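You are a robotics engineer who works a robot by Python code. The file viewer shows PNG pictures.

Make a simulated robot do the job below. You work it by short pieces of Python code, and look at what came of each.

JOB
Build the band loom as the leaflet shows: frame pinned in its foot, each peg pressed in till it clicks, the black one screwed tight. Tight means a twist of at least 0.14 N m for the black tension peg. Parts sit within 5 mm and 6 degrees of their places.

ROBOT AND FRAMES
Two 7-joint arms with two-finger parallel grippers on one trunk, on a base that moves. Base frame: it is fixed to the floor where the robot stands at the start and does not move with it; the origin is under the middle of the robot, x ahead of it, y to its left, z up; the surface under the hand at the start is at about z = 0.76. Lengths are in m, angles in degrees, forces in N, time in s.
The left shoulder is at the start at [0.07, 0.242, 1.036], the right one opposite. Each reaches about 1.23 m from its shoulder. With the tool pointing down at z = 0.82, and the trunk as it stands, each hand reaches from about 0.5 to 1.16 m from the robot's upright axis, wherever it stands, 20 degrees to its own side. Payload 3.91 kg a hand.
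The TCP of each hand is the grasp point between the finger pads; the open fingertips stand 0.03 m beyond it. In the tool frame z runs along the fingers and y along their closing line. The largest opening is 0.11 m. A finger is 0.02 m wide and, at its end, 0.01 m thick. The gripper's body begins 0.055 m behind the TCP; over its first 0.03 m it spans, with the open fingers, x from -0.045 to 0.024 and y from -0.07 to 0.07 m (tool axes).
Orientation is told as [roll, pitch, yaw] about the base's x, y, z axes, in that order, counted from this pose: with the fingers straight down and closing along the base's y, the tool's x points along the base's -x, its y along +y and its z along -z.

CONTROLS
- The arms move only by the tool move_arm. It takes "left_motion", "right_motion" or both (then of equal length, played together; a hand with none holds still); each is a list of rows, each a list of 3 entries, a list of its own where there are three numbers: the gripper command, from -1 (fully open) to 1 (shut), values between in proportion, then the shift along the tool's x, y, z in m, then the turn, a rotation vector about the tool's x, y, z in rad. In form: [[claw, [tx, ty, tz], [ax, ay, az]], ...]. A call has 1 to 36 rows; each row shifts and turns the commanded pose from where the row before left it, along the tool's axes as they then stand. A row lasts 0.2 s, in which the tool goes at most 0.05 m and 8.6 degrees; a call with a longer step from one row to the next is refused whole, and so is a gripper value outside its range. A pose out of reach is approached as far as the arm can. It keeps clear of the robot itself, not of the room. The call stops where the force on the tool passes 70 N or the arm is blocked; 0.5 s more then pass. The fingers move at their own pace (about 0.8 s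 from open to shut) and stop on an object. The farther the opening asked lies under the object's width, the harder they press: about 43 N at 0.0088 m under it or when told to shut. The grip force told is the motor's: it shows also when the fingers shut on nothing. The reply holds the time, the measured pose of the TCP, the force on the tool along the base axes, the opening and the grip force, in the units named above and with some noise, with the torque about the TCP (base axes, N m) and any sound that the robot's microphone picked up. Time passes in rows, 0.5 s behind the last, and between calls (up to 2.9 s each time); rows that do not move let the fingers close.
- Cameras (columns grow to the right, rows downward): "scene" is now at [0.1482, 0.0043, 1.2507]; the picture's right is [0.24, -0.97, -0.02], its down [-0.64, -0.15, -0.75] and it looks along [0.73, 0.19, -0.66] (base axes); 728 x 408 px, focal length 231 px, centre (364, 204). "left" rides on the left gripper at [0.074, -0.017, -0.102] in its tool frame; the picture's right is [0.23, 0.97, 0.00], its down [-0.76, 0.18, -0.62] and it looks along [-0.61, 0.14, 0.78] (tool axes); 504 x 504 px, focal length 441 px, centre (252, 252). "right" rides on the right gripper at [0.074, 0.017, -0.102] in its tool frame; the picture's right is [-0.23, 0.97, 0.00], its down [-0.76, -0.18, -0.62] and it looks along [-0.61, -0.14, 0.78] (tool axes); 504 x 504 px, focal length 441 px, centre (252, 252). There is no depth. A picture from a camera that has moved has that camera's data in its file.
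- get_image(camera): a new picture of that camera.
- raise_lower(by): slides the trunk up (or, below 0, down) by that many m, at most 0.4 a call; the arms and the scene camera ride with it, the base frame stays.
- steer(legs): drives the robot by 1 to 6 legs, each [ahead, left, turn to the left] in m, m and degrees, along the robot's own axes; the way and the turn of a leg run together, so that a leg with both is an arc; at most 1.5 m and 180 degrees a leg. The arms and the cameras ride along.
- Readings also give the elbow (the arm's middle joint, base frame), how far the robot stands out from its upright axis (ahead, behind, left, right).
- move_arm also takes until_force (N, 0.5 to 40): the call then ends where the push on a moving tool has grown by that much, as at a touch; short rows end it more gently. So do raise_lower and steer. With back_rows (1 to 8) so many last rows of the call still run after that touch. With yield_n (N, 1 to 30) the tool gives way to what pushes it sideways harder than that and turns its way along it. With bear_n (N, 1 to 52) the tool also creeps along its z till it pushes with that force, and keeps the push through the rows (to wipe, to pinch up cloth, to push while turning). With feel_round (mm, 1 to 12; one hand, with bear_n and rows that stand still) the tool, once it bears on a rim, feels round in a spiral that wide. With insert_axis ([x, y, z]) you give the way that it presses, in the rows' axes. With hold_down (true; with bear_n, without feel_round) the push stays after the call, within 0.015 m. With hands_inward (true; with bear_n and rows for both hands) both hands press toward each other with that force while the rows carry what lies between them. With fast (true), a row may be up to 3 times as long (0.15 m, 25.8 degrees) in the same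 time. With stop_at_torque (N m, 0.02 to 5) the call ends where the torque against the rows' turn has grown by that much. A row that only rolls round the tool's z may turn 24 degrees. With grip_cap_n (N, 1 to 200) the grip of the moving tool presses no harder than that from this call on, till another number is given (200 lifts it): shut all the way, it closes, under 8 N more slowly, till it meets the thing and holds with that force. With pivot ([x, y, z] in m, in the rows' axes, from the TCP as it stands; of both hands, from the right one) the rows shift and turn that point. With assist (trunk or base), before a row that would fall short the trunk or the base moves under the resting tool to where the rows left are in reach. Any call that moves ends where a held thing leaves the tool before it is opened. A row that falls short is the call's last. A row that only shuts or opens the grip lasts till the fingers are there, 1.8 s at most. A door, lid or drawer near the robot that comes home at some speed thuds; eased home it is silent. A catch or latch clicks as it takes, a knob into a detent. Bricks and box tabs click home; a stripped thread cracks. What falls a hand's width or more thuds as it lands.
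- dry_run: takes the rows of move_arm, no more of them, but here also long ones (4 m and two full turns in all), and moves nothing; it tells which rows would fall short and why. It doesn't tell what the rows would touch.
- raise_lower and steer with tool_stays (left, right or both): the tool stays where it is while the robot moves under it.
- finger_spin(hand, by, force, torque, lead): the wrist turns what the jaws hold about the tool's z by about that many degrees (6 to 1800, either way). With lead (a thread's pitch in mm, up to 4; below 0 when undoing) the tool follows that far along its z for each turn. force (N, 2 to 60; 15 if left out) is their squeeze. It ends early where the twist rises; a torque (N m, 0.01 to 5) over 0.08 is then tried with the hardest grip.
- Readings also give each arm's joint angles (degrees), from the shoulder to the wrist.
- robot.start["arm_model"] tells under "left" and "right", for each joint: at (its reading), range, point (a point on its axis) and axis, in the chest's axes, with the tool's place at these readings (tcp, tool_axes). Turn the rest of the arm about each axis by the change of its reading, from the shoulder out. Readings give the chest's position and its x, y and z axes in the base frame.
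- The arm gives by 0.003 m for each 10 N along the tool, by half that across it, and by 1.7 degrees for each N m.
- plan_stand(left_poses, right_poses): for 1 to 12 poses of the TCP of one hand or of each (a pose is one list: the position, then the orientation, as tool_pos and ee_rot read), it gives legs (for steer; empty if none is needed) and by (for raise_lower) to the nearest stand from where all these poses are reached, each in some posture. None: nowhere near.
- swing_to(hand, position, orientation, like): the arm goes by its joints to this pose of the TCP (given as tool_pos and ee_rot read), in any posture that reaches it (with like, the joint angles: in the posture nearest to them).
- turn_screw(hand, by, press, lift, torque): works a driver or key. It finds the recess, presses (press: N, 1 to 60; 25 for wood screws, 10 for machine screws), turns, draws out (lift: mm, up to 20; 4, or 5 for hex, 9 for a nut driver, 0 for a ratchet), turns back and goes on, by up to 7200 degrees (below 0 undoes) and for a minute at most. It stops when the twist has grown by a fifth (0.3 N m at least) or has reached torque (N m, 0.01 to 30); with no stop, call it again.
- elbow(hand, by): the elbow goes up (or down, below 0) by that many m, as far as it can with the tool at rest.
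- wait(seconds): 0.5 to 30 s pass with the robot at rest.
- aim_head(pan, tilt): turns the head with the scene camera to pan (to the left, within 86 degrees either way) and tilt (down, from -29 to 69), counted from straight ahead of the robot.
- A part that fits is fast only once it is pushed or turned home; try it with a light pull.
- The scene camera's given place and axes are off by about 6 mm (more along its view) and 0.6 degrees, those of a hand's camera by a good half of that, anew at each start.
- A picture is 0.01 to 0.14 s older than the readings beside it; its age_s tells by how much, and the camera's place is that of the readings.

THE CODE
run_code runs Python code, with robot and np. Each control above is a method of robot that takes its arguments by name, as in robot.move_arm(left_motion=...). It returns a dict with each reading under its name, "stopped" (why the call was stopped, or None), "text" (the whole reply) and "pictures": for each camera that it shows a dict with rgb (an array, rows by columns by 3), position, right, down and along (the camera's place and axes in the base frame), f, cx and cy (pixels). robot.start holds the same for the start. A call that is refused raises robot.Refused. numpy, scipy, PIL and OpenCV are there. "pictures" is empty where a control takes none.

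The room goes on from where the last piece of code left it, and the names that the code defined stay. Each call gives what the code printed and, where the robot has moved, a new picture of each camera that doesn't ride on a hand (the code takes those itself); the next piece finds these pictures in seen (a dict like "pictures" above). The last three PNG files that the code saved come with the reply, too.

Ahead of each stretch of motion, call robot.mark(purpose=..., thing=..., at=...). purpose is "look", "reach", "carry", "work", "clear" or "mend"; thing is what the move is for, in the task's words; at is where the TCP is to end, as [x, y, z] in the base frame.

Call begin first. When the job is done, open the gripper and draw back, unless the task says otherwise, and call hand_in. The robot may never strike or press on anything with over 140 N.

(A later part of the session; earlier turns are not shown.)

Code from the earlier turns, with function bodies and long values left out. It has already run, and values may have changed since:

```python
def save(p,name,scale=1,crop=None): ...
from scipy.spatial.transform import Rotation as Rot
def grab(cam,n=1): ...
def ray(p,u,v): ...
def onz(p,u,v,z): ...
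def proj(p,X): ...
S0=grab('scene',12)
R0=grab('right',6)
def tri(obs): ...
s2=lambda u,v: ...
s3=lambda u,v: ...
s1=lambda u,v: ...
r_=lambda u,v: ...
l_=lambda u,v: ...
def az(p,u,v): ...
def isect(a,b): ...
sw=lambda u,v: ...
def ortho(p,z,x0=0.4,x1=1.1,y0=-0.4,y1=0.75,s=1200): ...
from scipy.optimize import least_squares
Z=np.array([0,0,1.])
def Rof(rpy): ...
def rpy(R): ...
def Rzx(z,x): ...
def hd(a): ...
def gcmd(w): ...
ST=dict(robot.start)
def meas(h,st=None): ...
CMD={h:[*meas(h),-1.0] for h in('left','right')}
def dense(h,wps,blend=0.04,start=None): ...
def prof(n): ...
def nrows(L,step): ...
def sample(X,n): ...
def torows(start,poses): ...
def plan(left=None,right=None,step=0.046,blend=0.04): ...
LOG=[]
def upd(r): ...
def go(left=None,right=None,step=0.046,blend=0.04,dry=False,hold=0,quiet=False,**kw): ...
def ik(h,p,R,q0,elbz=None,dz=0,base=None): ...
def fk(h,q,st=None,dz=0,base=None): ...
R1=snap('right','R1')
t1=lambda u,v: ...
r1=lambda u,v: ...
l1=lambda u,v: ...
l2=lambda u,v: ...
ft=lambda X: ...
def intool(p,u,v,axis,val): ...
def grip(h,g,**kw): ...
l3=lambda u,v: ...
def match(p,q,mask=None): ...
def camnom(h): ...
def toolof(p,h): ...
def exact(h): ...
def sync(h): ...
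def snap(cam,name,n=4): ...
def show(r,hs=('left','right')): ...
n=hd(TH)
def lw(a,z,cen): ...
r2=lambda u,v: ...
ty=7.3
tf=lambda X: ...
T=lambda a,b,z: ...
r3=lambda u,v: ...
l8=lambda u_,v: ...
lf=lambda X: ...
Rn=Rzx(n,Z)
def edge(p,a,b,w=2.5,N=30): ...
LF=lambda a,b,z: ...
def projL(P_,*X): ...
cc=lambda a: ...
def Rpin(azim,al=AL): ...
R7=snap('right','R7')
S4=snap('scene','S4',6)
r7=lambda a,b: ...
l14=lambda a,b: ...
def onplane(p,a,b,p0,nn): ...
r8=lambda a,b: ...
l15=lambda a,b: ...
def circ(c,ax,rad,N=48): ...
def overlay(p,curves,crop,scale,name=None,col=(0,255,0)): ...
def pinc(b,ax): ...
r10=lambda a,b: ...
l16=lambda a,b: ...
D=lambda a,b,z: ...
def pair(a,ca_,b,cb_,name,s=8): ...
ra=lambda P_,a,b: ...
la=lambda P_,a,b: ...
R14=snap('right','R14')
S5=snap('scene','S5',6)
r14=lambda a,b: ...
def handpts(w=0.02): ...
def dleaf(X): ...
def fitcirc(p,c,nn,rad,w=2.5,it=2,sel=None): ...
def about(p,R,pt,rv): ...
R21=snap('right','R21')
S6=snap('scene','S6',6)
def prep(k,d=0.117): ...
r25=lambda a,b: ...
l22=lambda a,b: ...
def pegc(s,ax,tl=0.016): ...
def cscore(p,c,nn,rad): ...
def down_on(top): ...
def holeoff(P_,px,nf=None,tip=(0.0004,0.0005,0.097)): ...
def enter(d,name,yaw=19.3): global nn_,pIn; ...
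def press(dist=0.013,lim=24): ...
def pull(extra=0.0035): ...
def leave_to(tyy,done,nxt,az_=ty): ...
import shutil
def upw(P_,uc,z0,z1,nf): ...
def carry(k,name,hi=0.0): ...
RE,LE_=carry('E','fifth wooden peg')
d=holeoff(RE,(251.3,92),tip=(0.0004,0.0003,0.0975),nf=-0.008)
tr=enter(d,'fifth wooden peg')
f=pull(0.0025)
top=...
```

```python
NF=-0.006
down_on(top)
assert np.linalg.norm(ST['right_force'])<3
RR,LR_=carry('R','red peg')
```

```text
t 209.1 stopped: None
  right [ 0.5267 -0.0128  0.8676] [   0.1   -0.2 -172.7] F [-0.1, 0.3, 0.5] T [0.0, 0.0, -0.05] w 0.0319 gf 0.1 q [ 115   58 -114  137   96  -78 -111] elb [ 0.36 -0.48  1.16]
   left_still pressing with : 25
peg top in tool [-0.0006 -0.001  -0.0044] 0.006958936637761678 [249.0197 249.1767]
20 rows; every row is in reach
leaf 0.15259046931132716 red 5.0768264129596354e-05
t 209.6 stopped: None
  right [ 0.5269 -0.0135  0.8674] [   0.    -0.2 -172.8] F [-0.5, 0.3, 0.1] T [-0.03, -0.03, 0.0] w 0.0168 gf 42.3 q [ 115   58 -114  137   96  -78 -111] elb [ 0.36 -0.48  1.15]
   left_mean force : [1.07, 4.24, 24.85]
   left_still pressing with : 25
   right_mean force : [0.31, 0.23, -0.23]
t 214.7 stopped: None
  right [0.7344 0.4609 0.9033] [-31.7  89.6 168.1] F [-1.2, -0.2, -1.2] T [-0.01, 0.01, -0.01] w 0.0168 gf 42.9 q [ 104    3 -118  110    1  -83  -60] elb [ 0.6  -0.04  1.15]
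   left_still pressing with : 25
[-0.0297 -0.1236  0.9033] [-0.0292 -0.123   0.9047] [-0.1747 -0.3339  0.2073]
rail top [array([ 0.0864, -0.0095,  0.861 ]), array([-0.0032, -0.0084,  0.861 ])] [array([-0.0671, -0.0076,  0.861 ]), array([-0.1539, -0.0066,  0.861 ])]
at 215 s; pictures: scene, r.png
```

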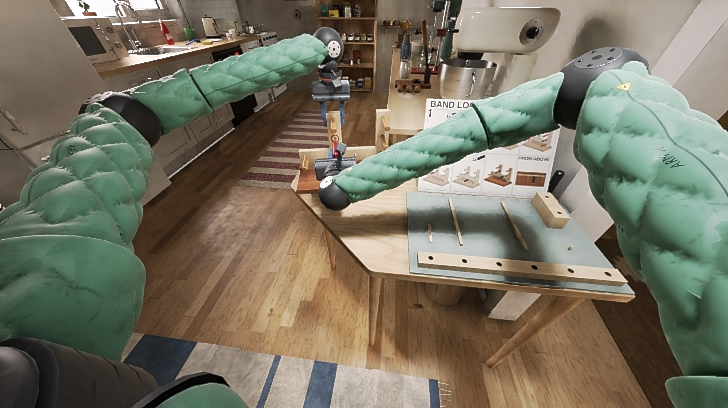

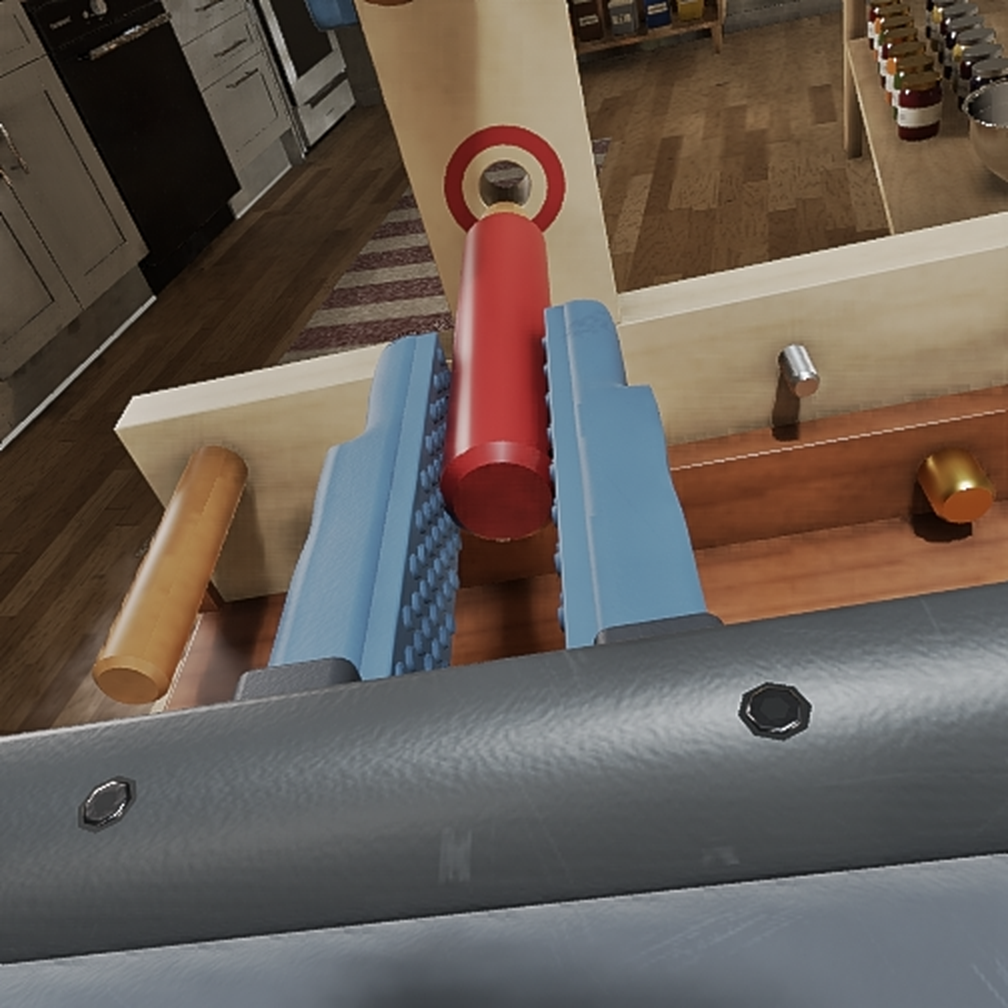

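```python
d=holeoff(RR,(252.6,92.4),tip=(-0.0004,0.0003,0.0963),nf=-0.006);shutil.copy('r.png','d.png')
assert abs(d[0])<0.003 and abs(d[2])<0.003
tr=enter(d,'red peg')
if tr>0.0105:r=press(0.0125)
```

```text
hole [-0.0288 -0.006   0.9036] 0.00649 offset [0.0003 0.0213 0.0013]
t 217.8 stopped: stopped in row 7 (right hand): the force on the tool changed by as much as was asked; the commanded pose now lies on the row's line, as far along as the tool got
  right [0.7642 0.4716 0.9047] [  -9.4   89.7 -169.8] F [1.0, 1.7, -0.9] T [0.02, 0.08, 0.09] w 0.0168 gf 42.9 q [ 104    3 -118  106    1  -80  -60] elb [ 0.6  -0.03  1.15]
   left_still pressing with : 25
travel 0.014121534694016693 [-0.0296 -0.092   0.9047] [2.0, 1.1, 26.6]
t 219.1 stopped: None
  right [0.77   0.4747 0.9039] [158.9  89.8  -1.6] F [-14.6, -6.9, 0.6] T [0.02, 0.04, -0.12] w 0.0168 gf 43.7 q [ 104    2 -118  105    1  -79  -60] elb [ 0.6  -0.03  1.15]
   left_still pressing with : 25
   heard : snap
[-0.0305 -0.0855  0.9039] push 16.07945125242138 left [10.5, 2.2, 25.4] [0.19, 0.09, -0.3] [0.0, 0.1, 19.7]
at 219 s; pictures: scene, d.png, r.png
```

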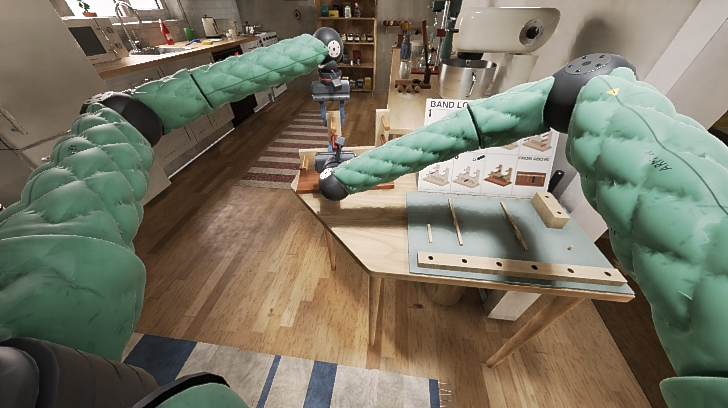

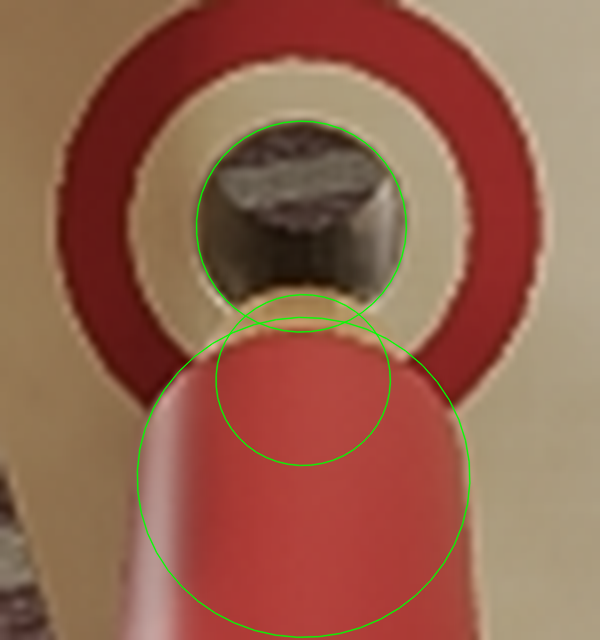

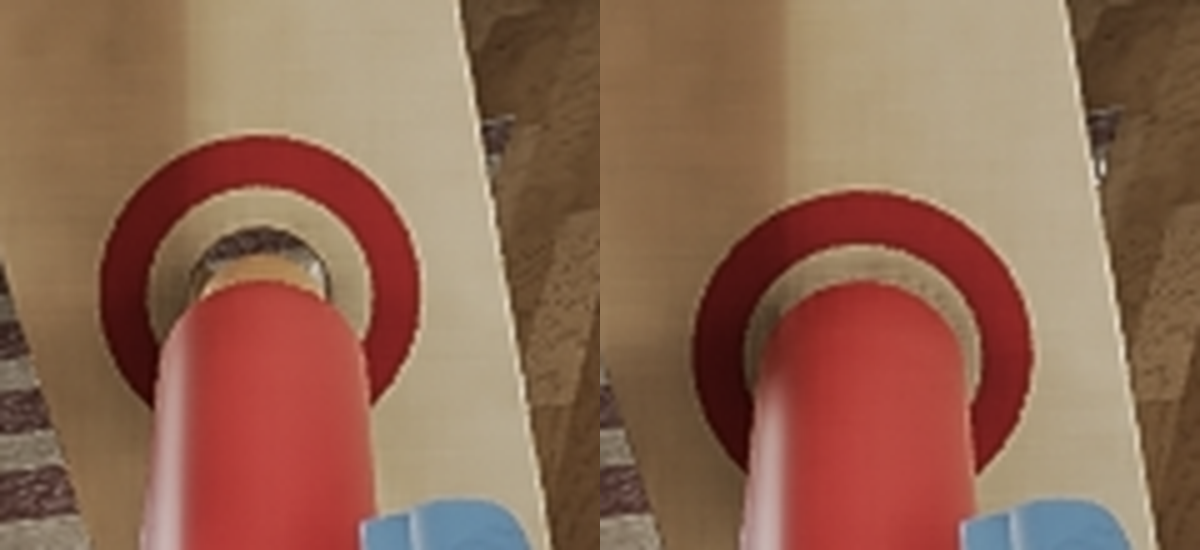

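```python
f=pull(0.002)
# calibrate scene camera against points known from the right hand
obs=[(t1(577,532),T(0.6352,0.085,0.792)),(t1(717,481),T(0.7008,-0.0212,0.792)),(t1(628,585),T(0.5205,0.0805,0.872)),(t1(1422,651),T(0.521,-0.319,0.872)),(t1(918,440),T(0.765,-0.184,0.792)),(t1(1067,428),np.array([0.7994,-0.1851,0.8128])),
 (s2(219,426),T(0.6352,0.085,0.792)),(s2(478,343),T(0.7008,-0.0212,0.792)),(s2(172,487),T(0.5205,0.0805,0.872)),(s2(1422,575),T(0.521,-0.319,0.872)),(s2(835,273),T(0.765,-0.184,0.792)),(s2(1071,250),np.array([0.7994,-0.1851,0.8128])),
 ((S4,270+385/6,80+353/6),LF(-0.030,-0.0075,0.9035)),((S4,270+214/6,80+462/6),LF(-0.136,-0.007,0.839)),((S4,270+676/6,80+227/6),LF(0.135,-0.008,0.969))]
def corr(p,x):
    M=np.c_[p['right'],p['down'],p['along']];q=dict(p);q['position']=p['position']+M@x[:3];M=M@Rot.from_rotvec(x[3:6]).as_matrix();q['right'],q['down'],q['along']=M.T;return q
s=least_squares(lambda x:np.r_[np.concatenate([proj(corr(o[0],x),X)-o[1:] for o,X in obs]),x[:3]*30],np.zeros(6));XS=s.x;print(XS,np.abs(s.fun).max())
cS=lambda o:(corr(o[0],XS),o[1],o[2])
s5=lambda a,b:(S5,500+a/5,100+b/5)
def vline(os):
    A=np.zeros((2,2));b=np.zeros(2)
    for o in os:
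        p,d=az(*o);M=np.eye(2)-np.outer(d,d);A+=M;b+=M@p
    X=np.linalg.solve(A,b);return tf(np.r_[X,0]),[round(float(np.cross(np.r_[az(*o)[1],0],np.r_[X-az(*o)[0],0])[2]),4) for o in os]
print('corner',vline([cS(sw(480,455)),cS(t1(1300,305)),cS(s5(540,322)),r_(362,550),r_(400,340),r1(50,345)]))
print('casing',vline([cS(sw(440,420)),cS(t1(1250,262)),cS(s5(450,255)),r_(465,550)]))
print('right',vline([cS(sw(700,510)),cS(t1(1400,462)),r_(260,210),r1(25,255)]))
print('black top',*[tf(x) if i==0 else x for i,x in enumerate(tri([cS(t1(1120,330)),cS(s2(1192,88)),cS(s5(296,361)),r_(535,452)]))],'foot',tf(onz(*r_(531,355),0.761)),'dia',np.linalg.norm(onz(*r_(510,449),0.84)-onz(*r_(558,449),0.84)))
for nm,o in dict(TR=[cS(t1(1137,55)),cS(s1(1385,92))],TL=[cS(t1(585,37)),cS(s1(92,63))],BR=[r1(216,361),r_(556,289)],Mid=[r1(244,580),r_(626,511)]).items():print(nm,tf(tri(o)[0]))
print('table edge',tf(onz(*r_(345,0),0.761)),tf(onz(*r_(585,547),0.761)))
save(R0,'r.png',4,(130,60,380,350));save(S5,'s.png',10,(610,150,728,250))
```

```text
t 220.0 stopped: None
  right [0.769  0.4737 0.9042] [164.2  89.8   3.9] F [1.8, 1.1, -2.2] T [0.02, 0.04, 0.05] w 0.0168 gf 42.6 q [ 104    3 -118  105    1  -79  -60] elb [ 0.6  -0.03  1.15]
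   left_still pressing with : 25
pull 2.067668875072871
[ 0.0019 -0.0047 -0.0113 -0.0034 -0.0038  0.0002] 0.6966090845788813
corner (array([ 0.7651, -0.3795,  0.    ]), [0.0004, -0.0052, 0.0006, 0.0011, 0.0018, 0.0015])
casing (array([ 0.834 , -0.3802,  0.    ]), [0.0039, 0.0035, -0.0045, -0.0029])
right (array([ 0.7657, -0.5221,  0.    ]), [0.0009, -0.0013, -0.0001, 0.0005])
black top [ 0.8655 -0.3552  0.842 ] [array([ 0.2, -0.2]), array([-0.4,  0. ]), array([-0.1, -0. ]), array([-0.9, -0.2])] foot [ 0.8544 -0.3504  0.761 ] dia 0.025147936985856833
TR [ 0.9845 -0.3332  1.0163]
TL [0.9689 0.0923 1.0222]
BR [ 0.818  -0.3232  0.7644]
Mid [ 0.8888 -0.3159  0.8812]
table edge [ 0.6524 -0.3694  0.761 ] [ 1.0087 -0.3651  0.761 ]
at 220 s; pictures: scene, r.png, s.png
```

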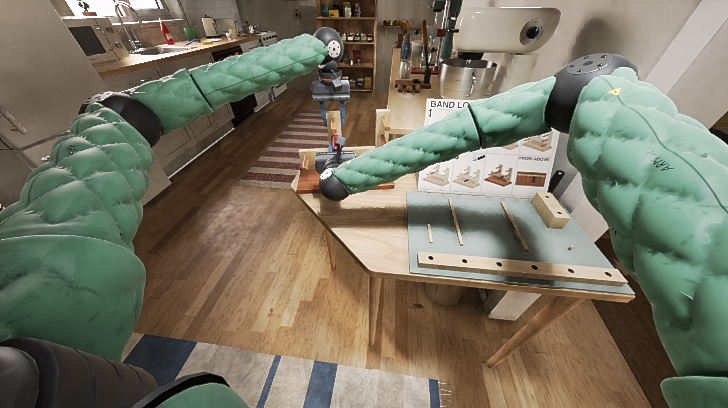

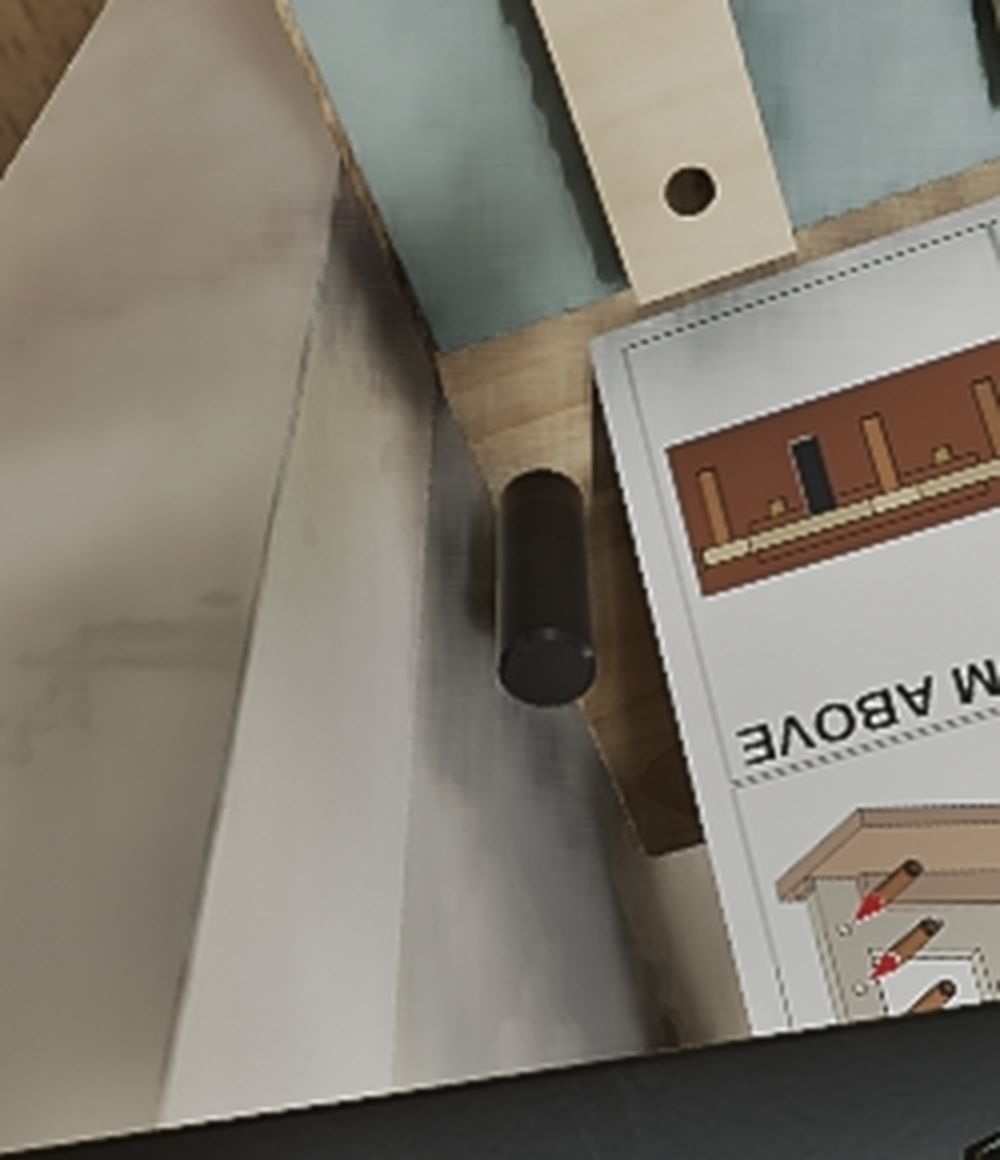

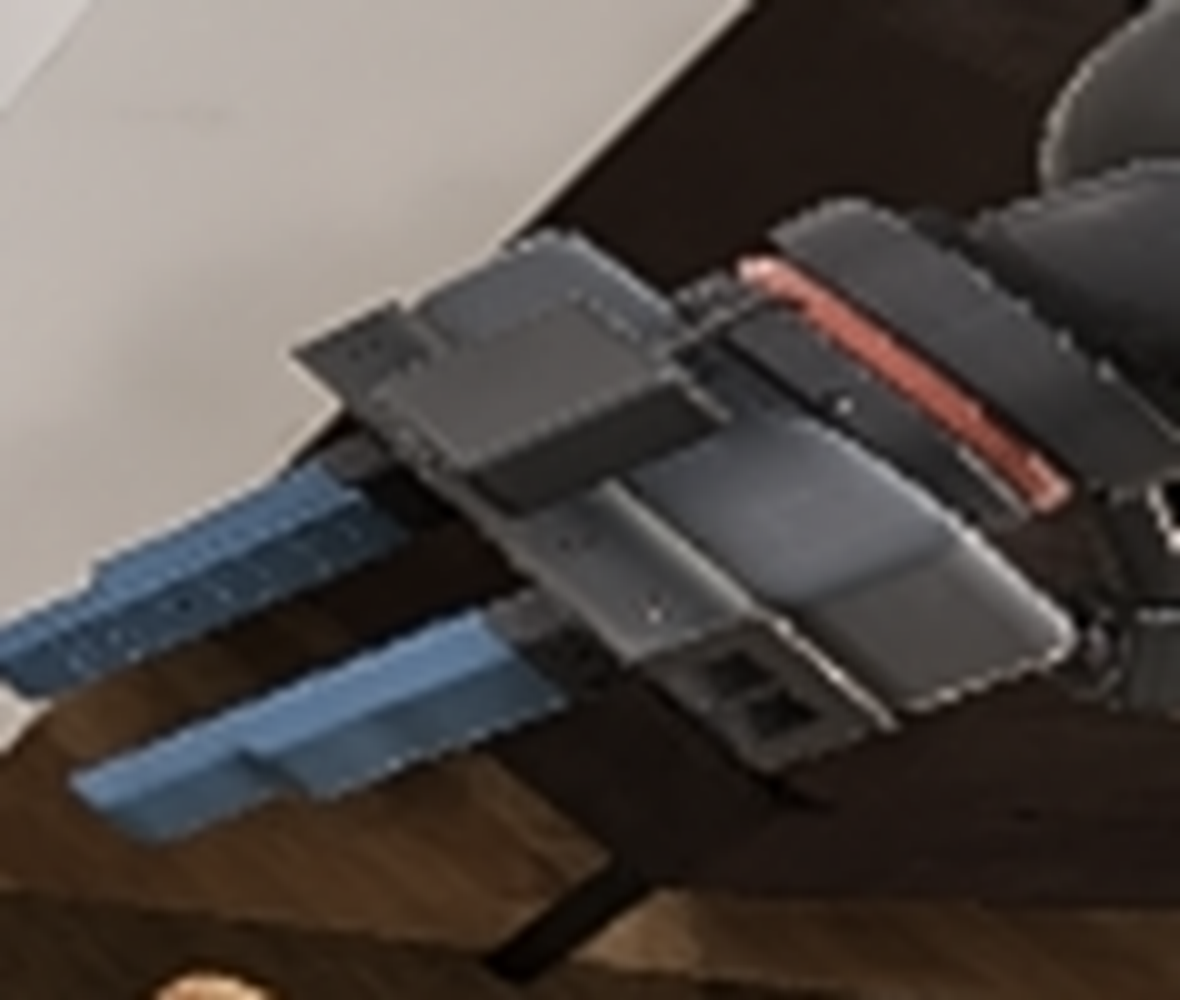

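```python
w=0.0382
for uv in[(375,346),(408,432),(373,680),(297,690)]:print('inner',intool(*r14(*uv),1,-w/2-0.0005))
for uv in[(330,353),(312,385),(297,445),(260,462),(232,545),(183,675),(145,690)]:print('outer',intool(*r14(*uv),0,0.008))
for uv in[(611,296),(670,288),(688,325),(698,369),(731,371),(760,460),(815,595)]:print('outerR',intool(*r14(*uv),0,0.008))
def boxc(p,R,lo,hi):
    V=np.array([[x,y,z] for x in(lo[0],hi[0]) for y in(lo[1],hi[1]) for z in(lo[2],hi[2])])
    return [p+V[[i,j]]@R.T for i in range(8) for j in range(i) if bin(i^j).count('1')==1]
def handc(p,R,s=1):
    c=boxc(p,R,(-.024,-.063,-.103),(.024,.063,-.055))+boxc(p,R,(-.045,-.02,-.09),(-.024,.02,-.055))+boxc(p,R,(.06,s*.017-.017,-.135),(.105,s*.017+.017,-.09))
    return c+[circ(p+R[:,2]*z,R[:,2],r_) for z,r_ in((-.125,.043),(-.19,.048))]
a=overlay(corr(S0,XS),handc(R0['tp'],R0['tR']),(480,0,620,120),5)
b=overlay(corr(S5,XS),handc(R14['tp'],R14['tR']),(588,140,728,260),5)
c=overlay(corr(S6,XS),handc(R21['tp'],R21['tR']),(390,100,530,240),5)
d=overlay(corr(S4,XS),handc(R7['tp'],R7['tR']),(480,105,620,245),5)
save(np.vstack([np.hstack([a,b]),np.hstack([c,d])]),'s.png')
```

```text
inner [ 0.0099 -0.0196  0.0287]
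inner [-0.0084 -0.0196  0.0298]
inner [-0.0093 -0.0196 -0.0264]
inner [ 0.0092 -0.0196 -0.043 ]
outer [ 0.008  -0.029   0.0336]
outer [ 0.008  -0.0304  0.0235]
outer [ 0.008  -0.0296  0.006 ]
outer [ 0.008  -0.0349  0.0033]
outer [ 0.008  -0.0345 -0.0152]
outer [ 0.008  -0.0347 -0.037 ]
outer [ 0.008  -0.0388 -0.0384]
outerR [0.008  0.0199 0.0326]
outerR [0.008  0.0293 0.031 ]
outerR [0.008  0.03   0.0178]
outerR [0.008  0.0293 0.0051]
outerR [0.008  0.0334 0.0029]
outerR [ 0.008   0.0327 -0.0175]
outerR [ 0.008   0.0329 -0.0401]
at 220 s; pictures: s.png
```

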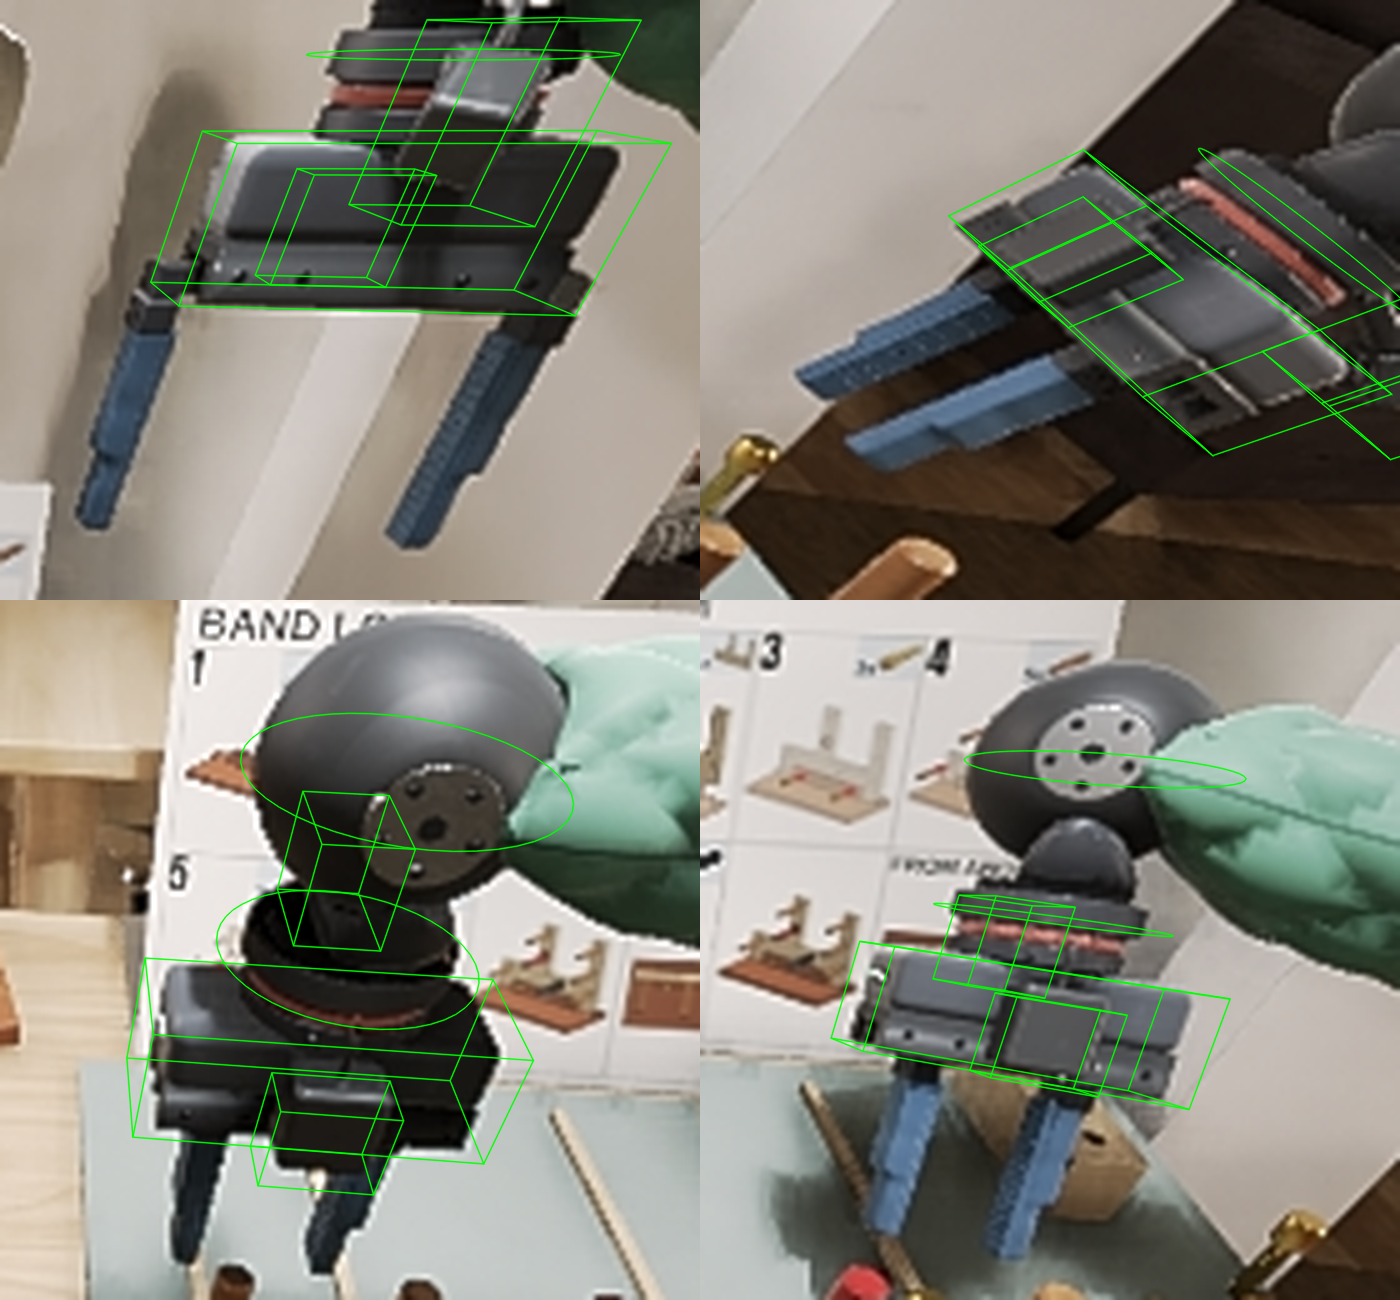

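```python
def boxp(lo,hi,st=0.005):
    g=[np.linspace(l,h,max(2,int((h-l)/st)+2)) for l,h in zip(lo,hi)];X=np.stack(np.meshgrid(*g,indexing='ij'),-1).reshape(-1,3)
    return X[((X==lo)|(X==hi)).any(1)]
def handparts(w):
    P={}
    for s,nm in((1,'f+'),(-1,'f-')):
        X=np.r_[boxp((-.0095,w/2,.004),(.0095,w/2+.0105,.031),.003),boxp((-.0095,w/2,-.04),(.0095,w/2+.015,.004),.003),boxp((-.011,w/2,-.055),(.011,w/2+.019,-.038))];P[nm]=X*[1,s,1]
    P['body']=np.r_[boxp((-.024,-.057,-.103),(.024,.057,-.055)),boxp((-.045,-.018,-.09),(-.024,.018,-.055))]
    P['cam']=boxp((.04,0.0,-.14),(.105,.034,-.09),.01)
    P['wrist']=np.concatenate([circ(np.array([0,0,z]),Z,r_,16) for z,r_ in((-.11,.038),(-.135,.038),(-.17,.045),(-.19,.048),(-.21,.045),(-.235,.025))])
    return P
TM=np.c_[hd(ty),hd(ty+90),Z]
def sdbox(X,lo,hi):
    d=np.maximum(np.array(lo)-X,X-np.array(hi));return np.linalg.norm(np.maximum(d,0),axis=1)+np.minimum(d.max(1),0)
LEAFB=-0.322
def env(X):
    e=np.array([0.521,0,0.854]);nn=np.array([-0.854,0,0.521]);Y=X-[0.817,0,0.763]
    return dict(casing=sdbox(X,(0.765,-0.522,0),(0.835,-0.380,3)).min(),wall=sdbox(X,(0.8,-0.51,0),(2,-0.388,3)).min(),leaf=sdbox(np.c_[Y@e,Y[:,1],Y@nn],(0,LEAFB,-0.005),(0.305,0.095,0)).min(),block=sdbox(X,(0.675,-0.305,0.7),(0.792,-0.268,0.813)).min(),table=(X[:,2]-0.761).min())
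def Rgr(phi,eps,flip=1):
    h=np.array([np.cos(np.radians(phi)),-np.sin(np.radians(phi)),0]);c_,s_=np.cos(np.radians(eps)),np.sin(np.radians(eps))
    return Rzx(h*c_-Z*s_,flip*(h*s_+Z*c_))
BT=np.array([0.866,-0.352,0.842])
HP=handparts(0.033)
def clear(p,R,HP=HP):
    out={(k,j):v for k,X in HP.items() for j,v in env(p+X@R.T).items()};ks=sorted(out,key=out.get)[:3];return [(k,round(out[k]*1000,1)) for k in ks]
for dep,zt in((0.008,0.023),):
  for eps in(20,30,40,50,60,70,80):
    best=[]
    for phi in range(20,115,5):
        R=Rgr(phi,eps);p=BT-Z*dep-R@[0,0,zt];c=clear(p,R);best.append((c[0][1],phi,c))
    best.sort(key=lambda x:-x[0]);print(eps,best[0][1:],'|',[(b[1],b[0]) for b in best[1:3]])
```

```text
20 (25, [(('f-', 'leaf'), np.float64(-2.0)), (('body', 'casing'), np.float64(3.8)), (('body', 'block'), np.float64(5.4))]) | [(30, np.float64(-2.3)), (40, np.float64(-2.4))]
30 (25, [(('f-', 'leaf'), np.float64(-1.5)), (('body', 'casing'), np.float64(-0.2)), (('f+', 'wall'), np.float64(6.6))]) | [(45, np.float64(-2.3)), (40, np.float64(-2.4))]
40 (30, [(('f-', 'leaf'), np.float64(-1.7)), (('body', 'casing'), np.float64(0.8)), (('f+', 'wall'), np.float64(6.5))]) | [(40, np.float64(-2.2)), (35, np.float64(-2.4))]
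50 (60, [(('f-', 'leaf'), np.float64(-2.1)), (('body', 'leaf'), np.float64(5.3)), (('cam', 'casing'), np.float64(6.9))]) | [(35, np.float64(-2.3)), (40, np.float64(-2.5))]
60 (85, [(('f-', 'leaf'), np.float64(-2.5)), (('body', 'leaf'), np.float64(-2.4)), (('cam', 'wall'), np.float64(-1.3))]) | [(100, np.float64(-2.5)), (105, np.float64(-2.5))]
70 (20, [(('cam', 'wall'), np.float64(-16.5)), (('body', 'wall'), np.float64(-16.2)), (('body', 'casing'), np.float64(-15.6))]) | [(25, np.float64(-20.2)), (110, np.float64(-20.4))]
80 (20, [(('cam', 'wall'), np.float64(-24.6)), (('body', 'wall'), np.float64(-21.0)), (('body', 'casing'), np.float64(-15.6))]) | [(25, np.float64(-30.2)), (30, np.float64(-35.3))]
at 220 s; pictures: none, as the robot has not moved
```

```python
def plane_of(p,e):
    o,d1=ray(p,*e[0]);_,d2=ray(p,*e[1]);m=np.cross(d1,d2);return o,m/np.linalg.norm(m)
e0=edge(R0,(279,150),(316.5,315),w=2);e1=edge(R1,(109,255),(115.5,349),w=2.5);print(e0,e1)
o,m=plane_of(R1,e1);print([tf(onplane(R0,*x,o,m)) for x in e0])
nl=TM@[-0.854,0,0.521];print([tf(onplane(R0,*x,TM@[0.817,0,0.763],nl)) for x in e0])
ct,rad=fitcirc(R0,onz(R0,267.2,226,0.842),Z,0.0115,w=1.5);print(tf(ct),rad)
BT=np.array([0.8655,-0.3545,0.842]);LEAFB=-0.324
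overlay(R0,[circ(TM@BT-Z*.002,Z,.012),circ(TM@BT-Z*.081,Z,.012),np.array([TM@[0.817,LEAFB,.763],TM@[0.817+.521*.3,LEAFB,.763+.854*.3]])],(220,130,330,260),8,'r.png')
HP=handparts(0.031)
def cand(phi,eps,rho,dep,zt):
    R=Rgr(phi,eps);h=np.array([np.cos(np.radians(phi)),-np.sin(np.radians(phi)),0]);R=Rot.from_rotvec(h*np.radians(rho)).as_matrix()@R
    p=BT-Z*dep-R@[0,0,zt]
    s=np.linspace(0.002,0.05,97);X=(BT-s[:,None]*Z-p)@R;ok=(abs(X[:,0])<0.009)&(X[:,2]<0.030)
    return p,R,ok.sum()*0.0005
for rho in(0,10):
 for dep,zt in((0.004,0.023),(0.002,0.021)):
  for eps in(15,25,35,50):
    best=[]
    for phi in range(20,80,5):
        p,R,cl=cand(phi,eps,rho,dep,zt);c=clear(p,R,HP);best.append((c[0][1],phi,[(k,float(v)) for k,v in c],cl))
    best.sort(key=lambda x:-x[0]);print(rho,dep,eps,best[0][1:])
```

```text
(array([277.8188, 150.2685]), array([317.3085, 314.8163])) (array([111.1273, 254.8529]), array([116.4837, 348.932 ]))
[array([ 0.822, -0.325,  0.771]), array([ 0.9169, -0.3253,  0.9329])]
[array([ 0.822 , -0.325 ,  0.7711]), array([ 0.9193, -0.3257,  0.9307])]
[ 0.8672 -0.3554  0.842 ] 0.012734267727917576
0 0.004 15 (25, [(('f-', 'leaf'), -0.2), (('body', 'block'), 1.8), (('body', 'casing'), 3.1)], np.float64(0.0115))
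0 0.004 25 (30, [(('f-', 'leaf'), -0.4), (('f+', 'wall'), 5.4), (('body', 'casing'), 6.4)], np.float64(0.012))
0 0.004 35 (30, [(('f-', 'leaf'), -0.3), (('body', 'casing'), 1.2), (('f+', 'wall'), 5.0)], np.float64(0.013000000000000001))
0 0.004 50 (55, [(('f-', 'leaf'), -2.0), (('cam', 'casing'), 5.7), (('cam', 'wall'), 7.6)], np.float64(0.0115))
0 0.002 15 (25, [(('f-', 'leaf'), -0.2), (('body', 'casing'), 2.2), (('body', 'block'), 4.1)], np.float64(0.0095))
0 0.002 25 (30, [(('f-', 'leaf'), -0.7), (('f+', 'wall'), 4.4), (('body', 'casing'), 5.5)], np.float64(0.01))
0 0.002 35 (30, [(('body', 'casing'), 0.4), (('f-', 'leaf'), 0.5), (('f+', 'wall'), 4.2)], np.float64(0.011))
0 0.002 50 (50, [(('f-', 'leaf'), -1.8), (('cam', 'wall'), 4.7), (('cam', 'casing'), 6.0)], np.float64(0.012))
10 0.004 15 (30, [(('f-', 'leaf'), -0.4), (('body', 'block'), 3.3), (('body', 'casing'), 4.9)], np.float64(0.0115))
10 0.004 25 (35, [(('f-', 'leaf'), -0.4), (('f+', 'wall'), 5.3), (('f+', 'casing'), 6.2)], np.float64(0.0125))
10 0.004 35 (40, [(('f-', 'leaf'), -0.8), (('cam', 'casing'), 0.6), (('f+', 'wall'), 5.7)], np.float64(0.0135))
10 0.004 50 (70, [(('cam', 'casing'), -2.4), (('f-', 'leaf'), -2.4), (('cam', 'wall'), 5.6)], np.float64(0.0115))
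10 0.002 15 (30, [(('f-', 'leaf'), -0.6), (('body', 'casing'), 4.0), (('f+', 'wall'), 4.3)], np.float64(0.0095))
10 0.002 25 (35, [(('f-', 'leaf'), -0.6), (('f+', 'wall'), 4.4), (('body', 'casing'), 5.5)], np.float64(0.0105))
10 0.002 35 (40, [(('f-', 'leaf'), -1.2), (('cam', 'casing'), -0.3), (('f+', 'wall'), 4.8)], np.float64(0.0115))
10 0.002 50 (75, [(('f-', 'leaf'), -2.3), (('body', 'leaf'), 0.5), (('cam', 'casing'), 1.2)], np.float64(0.012))
at 220 s; pictures: r.png
```

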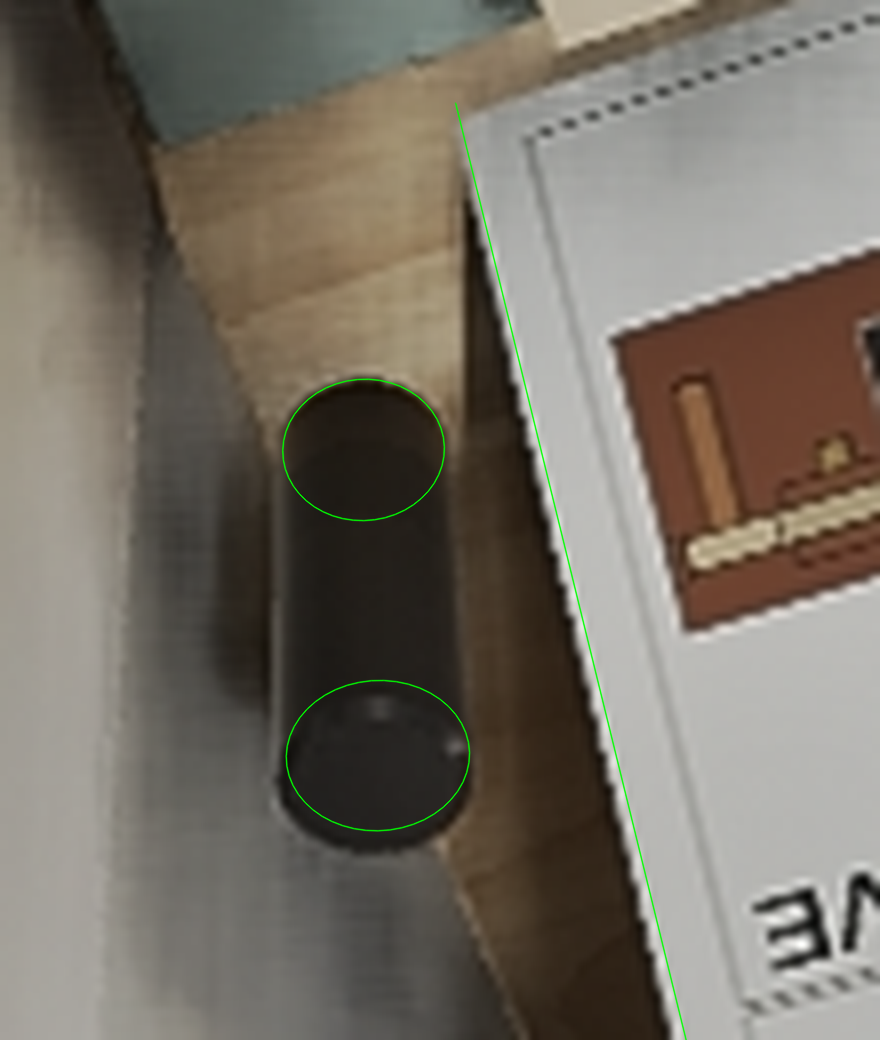

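```python
BT=np.array([0.8665,-0.355,0.845]);LEAFB=-0.3252
HP=handparts(0.033)
def cand(phi,eps,rho,dep,zt,xt=0,flip=-1):
    R=Rgr(phi,eps,flip);h=np.array([np.cos(np.radians(phi)),-np.sin(np.radians(phi)),0]);R=Rot.from_rotvec(h*np.radians(rho)).as_matrix()@R
    p=BT-Z*dep-R@[xt,0,zt]
    s=np.linspace(0.002,0.05,97);X=(BT-s[:,None]*Z-p)@R;ok=(abs(X[:,0])<0.009)&(X[:,2]<0.030)
    return p,R,ok.sum()*0.0005
for rho in(0,-5,5):
  for eps in(55,60,65,70,75,80,85):
    best=[]
    for phi in range(45,115,5):
        p,R,cl=cand(phi,eps,rho,0.008,0.023,-0.002);c=clear(p,R,HP);best.append((c[0][1],phi,[(k,float(v)) for k,v in c],float(cl)))
    best.sort(key=lambda x:-x[0]);print(rho,eps,best[0][1:])
```

```text
0 55 (55, [(('f+', 'leaf'), -2.2), (('f-', 'wall'), 8.7), (('body', 'leaf'), 9.4)], 0.015)
0 60 (50, [(('f+', 'leaf'), -2.3), (('body', 'casing'), 3.6), (('f-', 'wall'), 7.6)], 0.0145)
0 65 (60, [(('f+', 'leaf'), -2.1), (('body', 'leaf'), 1.4), (('body', 'casing'), 7.8)], 0.014)
0 70 (60, [(('f+', 'leaf'), -1.9), (('body', 'leaf'), -1.2), (('body', 'casing'), 1.7)], 0.0135)
0 75 (65, [(('body', 'leaf'), -2.1), (('f+', 'leaf'), -2.1), (('body', 'casing'), -0.1)], 0.0135)
0 80 (80, [(('body', 'leaf'), -2.0), (('f+', 'leaf'), 0.6), (('body', 'wall'), 1.5)], 0.0135)
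0 85 (90, [(('body', 'wall'), -3.0), (('body', 'leaf'), -2.1), (('wrist', 'wall'), 6.1)], 0.0135)
-5 55 (95, [(('f+', 'leaf'), -2.3), (('body', 'leaf'), -2.3), (('cam', 'leaf'), -2.1)], 0.015)
-5 60 (45, [(('f+', 'leaf'), -2.3), (('body', 'casing'), 3.8), (('f-', 'wall'), 6.4)], 0.0145)
-5 65 (45, [(('f+', 'leaf'), -2.2), (('body', 'casing'), -1.0), (('body', 'leaf'), 4.6)], 0.014)
-5 70 (65, [(('f+', 'leaf'), -2.4), (('body', 'leaf'), -2.4), (('body', 'casing'), 9.4)], 0.0135)
-5 75 (80, [(('f+', 'leaf'), -2.2), (('body', 'leaf'), -1.9), (('body', 'wall'), 10.2)], 0.0135)
-5 80 (85, [(('body', 'leaf'), -2.2), (('f+', 'leaf'), -0.1), (('body', 'wall'), 3.4)], 0.0135)
-5 85 (90, [(('body', 'wall'), -3.0), (('body', 'leaf'), -2.1), (('wrist', 'wall'), 6.1)], 0.0135)
5 55 (60, [(('f+', 'leaf'), -2.1), (('f-', 'wall'), 10.4), (('f-', 'casing'), 12.4)], 0.015)
5 60 (65, [(('f+', 'leaf'), -1.8), (('body', 'leaf'), 8.2), (('f-', 'casing'), 12.2)], 0.0145)
5 65 (70, [(('f+', 'leaf'), -1.8), (('body', 'leaf'), 4.2), (('f-', 'casing'), 11.9)], 0.014)
5 70 (75, [(('f+', 'leaf'), -1.3), (('body', 'leaf'), 1.2), (('body', 'casing'), 11.5)], 0.0135)
5 75 (75, [(('body', 'leaf'), 0.8), (('f+', 'leaf'), 1.2), (('body', 'wall'), 5.8)], 0.0135)
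5 80 (80, [(('body', 'leaf'), -0.9), (('body', 'wall'), 0.2), (('f+', 'leaf'), 5.8)], 0.0135)
5 85 (90, [(('body', 'wall'), -3.0), (('body', 'leaf'), -2.0), (('wrist', 'casing'), -0.2)], 0.0135)
at 220 s; pictures: none, as the robot has not moved
```

```python
from scipy.optimize import minimize
def dpeg(X):
    r_=np.linalg.norm(X[:,:2]-BT[:2],axis=1)-0.0128;h=X[:,2]-BT[2];return (np.hypot(np.maximum(r_,0),np.maximum(h,0))+np.minimum(np.maximum(r_,h),0)).min()
def pose_of(x,rho,flip):
    p,R,cl=cand(x[0],x[1],rho,0.009,0.023,np.clip(x[2],-3,3)*0.001,flip);return p+R[:,1]*x[3]*0.001,R,cl
for w in(0.038,):
  HP=handparts(w);ALL=np.concatenate(list(HP.values()));FG=np.r_[HP['f+'],HP['f-']]
  for flip,x0 in((-1,[78,74,0,-2]),(-1,[70,62,0,-2]),(1,[60,50,0,2]),(1,[32,28,0,2])):
    for rho in(6,10,14):
        def cost(x):
            p,R,cl=pose_of(x,rho,flip);return -min(min(env(p+ALL@R.T).values()),0.012)*1000+3*max(0,3.0-dpeg(p+FG@R.T)*1000)
        s=minimize(cost,x0,method='Nelder-Mead',options=dict(maxfev=160,initial_simplex=np.array(x0)+np.r_[[[0,0,0,0]],np.diag([6,4,2,1.5])]))
        p,R,cl=pose_of(s.x,rho,flip);print(flip,rho,s.x.round(1),cl,round(dpeg(p+FG@R.T),4),[(k,float(v)) for k,v in clear(p,R,HP)])
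```

```text
-1 6 [75.3 72.5  3.  -2.4] 0.0145 0.003 [(('body', 'leaf'), 3.9), (('f+', 'leaf'), 3.9), (('body', 'wall'), 3.9)]
-1 10 [81.4 68.5  3.  -2. ] 0.015 0.003 [(('body', 'leaf'), 3.9), (('f+', 'leaf'), 3.9), (('body', 'casing'), 3.9)]
-1 14 [85.5 68.4  3.  -1.3] 0.015 0.0031 [(('f+', 'leaf'), 6.0), (('body', 'casing'), 6.0), (('body', 'leaf'), 6.0)]
-1 6 [73.1 75.8 -1.2 -2.5] 0.0145 0.003 [(('body', 'wall'), 2.0), (('f+', 'leaf'), 2.0), (('body', 'casing'), 2.4)]
-1 10 [82.3 71.   0.4 -1. ] 0.015 0.0039 [(('body', 'casing'), 3.2), (('body', 'leaf'), 3.2), (('f+', 'leaf'), 3.2)]
-1 14 [65.9 63.2  3.1 -1.4] 0.0155 0.003 [(('body', 'casing'), 1.4), (('f+', 'leaf'), 1.4), (('f-', 'casing'), 6.4)]
1 6 [70.3 49.2  1.   1.1] 0.0165 0.0042 [(('f-', 'leaf'), -2.3), (('body', 'leaf'), 0.0), (('cam', 'casing'), 3.1)]
1 10 [68.3 43.3  1.   1.1] 0.0175 0.0039 [(('f-', 'leaf'), -2.2), (('body', 'leaf'), 3.5), (('f+', 'casing'), 8.1)]
1 14 [67.9 44.3  1.8  1. ] 0.0175 0.0034 [(('f-', 'leaf'), -2.3), (('cam', 'casing'), 6.4), (('body', 'leaf'), 8.7)]
1 6 [31.4 29.5 -0.1  2.1] 0.0175 0.0033 [(('f-', 'leaf'), -1.3), (('body', 'casing'), -1.2), (('f+', 'wall'), -0.3)]
1 10 [32.7 28.1  1.4  1.6] 0.019 0.0033 [(('f-', 'leaf'), -1.5), (('body', 'casing'), -0.4), (('f+', 'casing'), 0.2)]
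1 14 [35.6 25.9  1.8  0.5] 0.0195 0.003 [(('f-', 'leaf'), -2.1), (('f+', 'wall'), 2.5), (('f+', 'casing'), 2.7)]
at 220 s; pictures: none, as the robot has not moved
```

```python
w=0.036;HP=handparts(w);ALL=np.concatenate(list(HP.values()));FG=np.r_[HP['f+'],HP['f-']]
def pose_of(x,rho,flip=-1,dep=0.007):
    p,R,cl=cand(x[0],x[1],rho,dep,0.023,np.clip(x[2],-2,2)*0.001,flip);return p+R[:,1]*x[3]*0.001,R,cl
def opt(rho,x0=(77,72,2,-2),dep=0.007):
    def cost(x):
        p,R,cl=pose_of(x,rho,-1,dep);return -min(min(env(p+ALL@R.T).values()),0.012)*1000+3*max(0,3.0-dpeg(p+FG@R.T)*1000)
    s=minimize(cost,x0,method='Nelder-Mead',options=dict(maxfev=250,initial_simplex=np.array(x0)+np.r_[[[0,0,0,0]],np.diag([4,3,-1,1.])]))
    p,R,cl=pose_of(s.x,rho,-1,dep);print(rho,s.x.round(1),cl,round(dpeg(p+FG@R.T),4),[(k,float(v)) for k,v in clear(p,R,HP)]);return p,R
for rho in(5,11):opt(rho)
pT,RT=opt(8)
for s_ in(0.02,0.045,0.09):print(s_,[(k,float(v)) for k,v in clear(pT-s_*RT[:,2],RT,HP)],dpeg(pT-s_*RT[:,2]+FG@RT.T))
pG,RG=TM@pT,TM@RT;print(pG,rpy(RG))
def forearm_clear(el,wr):
    X=np.array([wr+(el-wr)*f for f in np.linspace(0,1,60)])@TM;return (sdbox(X,(0.765,-0.522,0),(2,-0.380,3))-np.linspace(0.036,0.06,60)).min()
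for ez in(1.05,1.15,1.25):
    q,e,el=ik('right',pG,RG,[110,45,-115,80,90,-80,120],elbz=ez);print(q,e,el,forearm_clear(el,pG-0.19*RG[:,2]))
p0=CMD['right'][0];Rv=lambda a:Rzx(-Z,hd(a))
WB=[(p0-0.065*n+Z*0.004,Rn,gcmd(0.036)),([0.66,0.33,0.97],Rzx(hd(-10)*0.6-Z,hd(-10))),([0.67,0.20,0.98],Rv(-80)),([0.71,0.07,0.98],Rv(-165)),(T(0.77,-0.19,0.97),RG)]
P=go(right=WB,dry=True,step=0.047,blend=0.035)
print(min(dleaf(p+handpts(0.04)@R.T) for p,R,g in P['right']),max(lf(x)[1] for p,R,g in P['right'][3:12] for x in p+handpts(0.04)@R.T))
```

```text
5 [74.  73.7  1.8 -1.7] 0.0125 0.003 [(('f+', 'leaf'), 3.4), (('body', 'leaf'), 3.4), (('body', 'wall'), 3.4)]
11 [83.  69.   2.2 -1.3] 0.013000000000000001 0.003 [(('body', 'leaf'), 4.7), (('f+', 'leaf'), 4.7), (('body', 'casing'), 4.8)]
8 [79.1 71.3  2.6 -0.9] 0.0125 0.0035 [(('f+', 'leaf'), 4.0), (('body', 'leaf'), 4.0), (('body', 'casing'), 4.0)]
0.02 [(('f+', 'leaf'), 4.0), (('body', 'casing'), 5.8), (('f-', 'casing'), 12.4)] 0.007032439215252921
0.045 [(('f+', 'leaf'), 6.2), (('body', 'casing'), 13.0), (('f-', 'casing'), 19.4)] 0.028339851736684223
0.09 [(('body', 'casing'), 26.0), (('f+', 'leaf'), 28.9), (('f-', 'casing'), 32.5)] 0.07216876575199418
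[ 0.8991 -0.2381  0.8601] [  8.439  -18.4991 -74.5033]
[ 93.  54. -93.  89.  71. -87. 110.] 0.0 [ 0.43 -0.45  1.05] 0.01197922847462321
[ 111.   50. -120.   89.   83.  -75.  113.] 0.0 [ 0.43 -0.43  1.15] 0.015065053825224661
[ 125.   41. -145.   89.   96.  -61.  113.] 0.0 [ 0.44 -0.38  1.25] 0.02221471671628209
43 rows; every row is in reach
0.10378469823094053 -0.13715371860325387
at 220 s; pictures: scene
```

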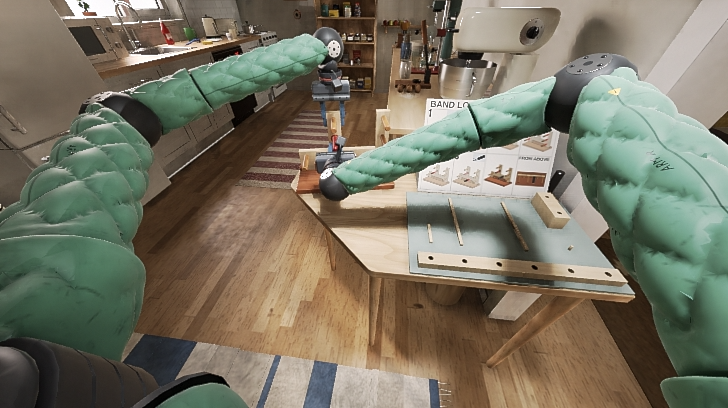

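```python
def stat(t):return min(LOG,key=lambda l:abs(l['time']-t))
ims=[]
for P_,t in((S6,110.5),(S4,55.8)):
    l=stat(t);p,R,pts=fk('right',l['right_joint angles'],st=l);off=np.array(l['right_tool_pos'])-p;pts=pts+off;ax=pts[4]-pts[5];ax/=np.linalg.norm(ax)
    ims.append(overlay(corr(P_,XS),[circ(pts[5]+ax*s,ax,0.035) for s in(0.04,0.08,0.12,0.16,0.2,0.25)],(428,80,728,230),4))
save(np.vstack(ims),'s.png')
def fclear(q,p):
    a,R,pts=fk('right',q);pts=pts+p-a;ax=pts[4]-pts[5];ax/=np.linalg.norm(ax);s=np.linspace(0,0.3,61);d=sdbox((pts[5]+s[:,None]*ax)@TM,(0.765,-0.522,0),(2,-0.380,3));return d.min().round(4),s[d.argmin()]
for ez in(1.05,1.15,1.25):
    q,e,el=ik('right',pG,RG,[110,45,-115,80,90,-80,120],elbz=ez);print(q,fclear(q,pG))
```

```text
[ 93.  54. -93.  89.  71. -87. 110.] (np.float64(0.0481), np.float64(0.09))
[ 111.   50. -120.   89.   83.  -75.  113.] (np.float64(0.0481), np.float64(0.095))
[ 125.   41. -145.   89.   96.  -61.  113.] (np.float64(0.0592), np.float64(0.1))
at 220 s; pictures: s.png
```

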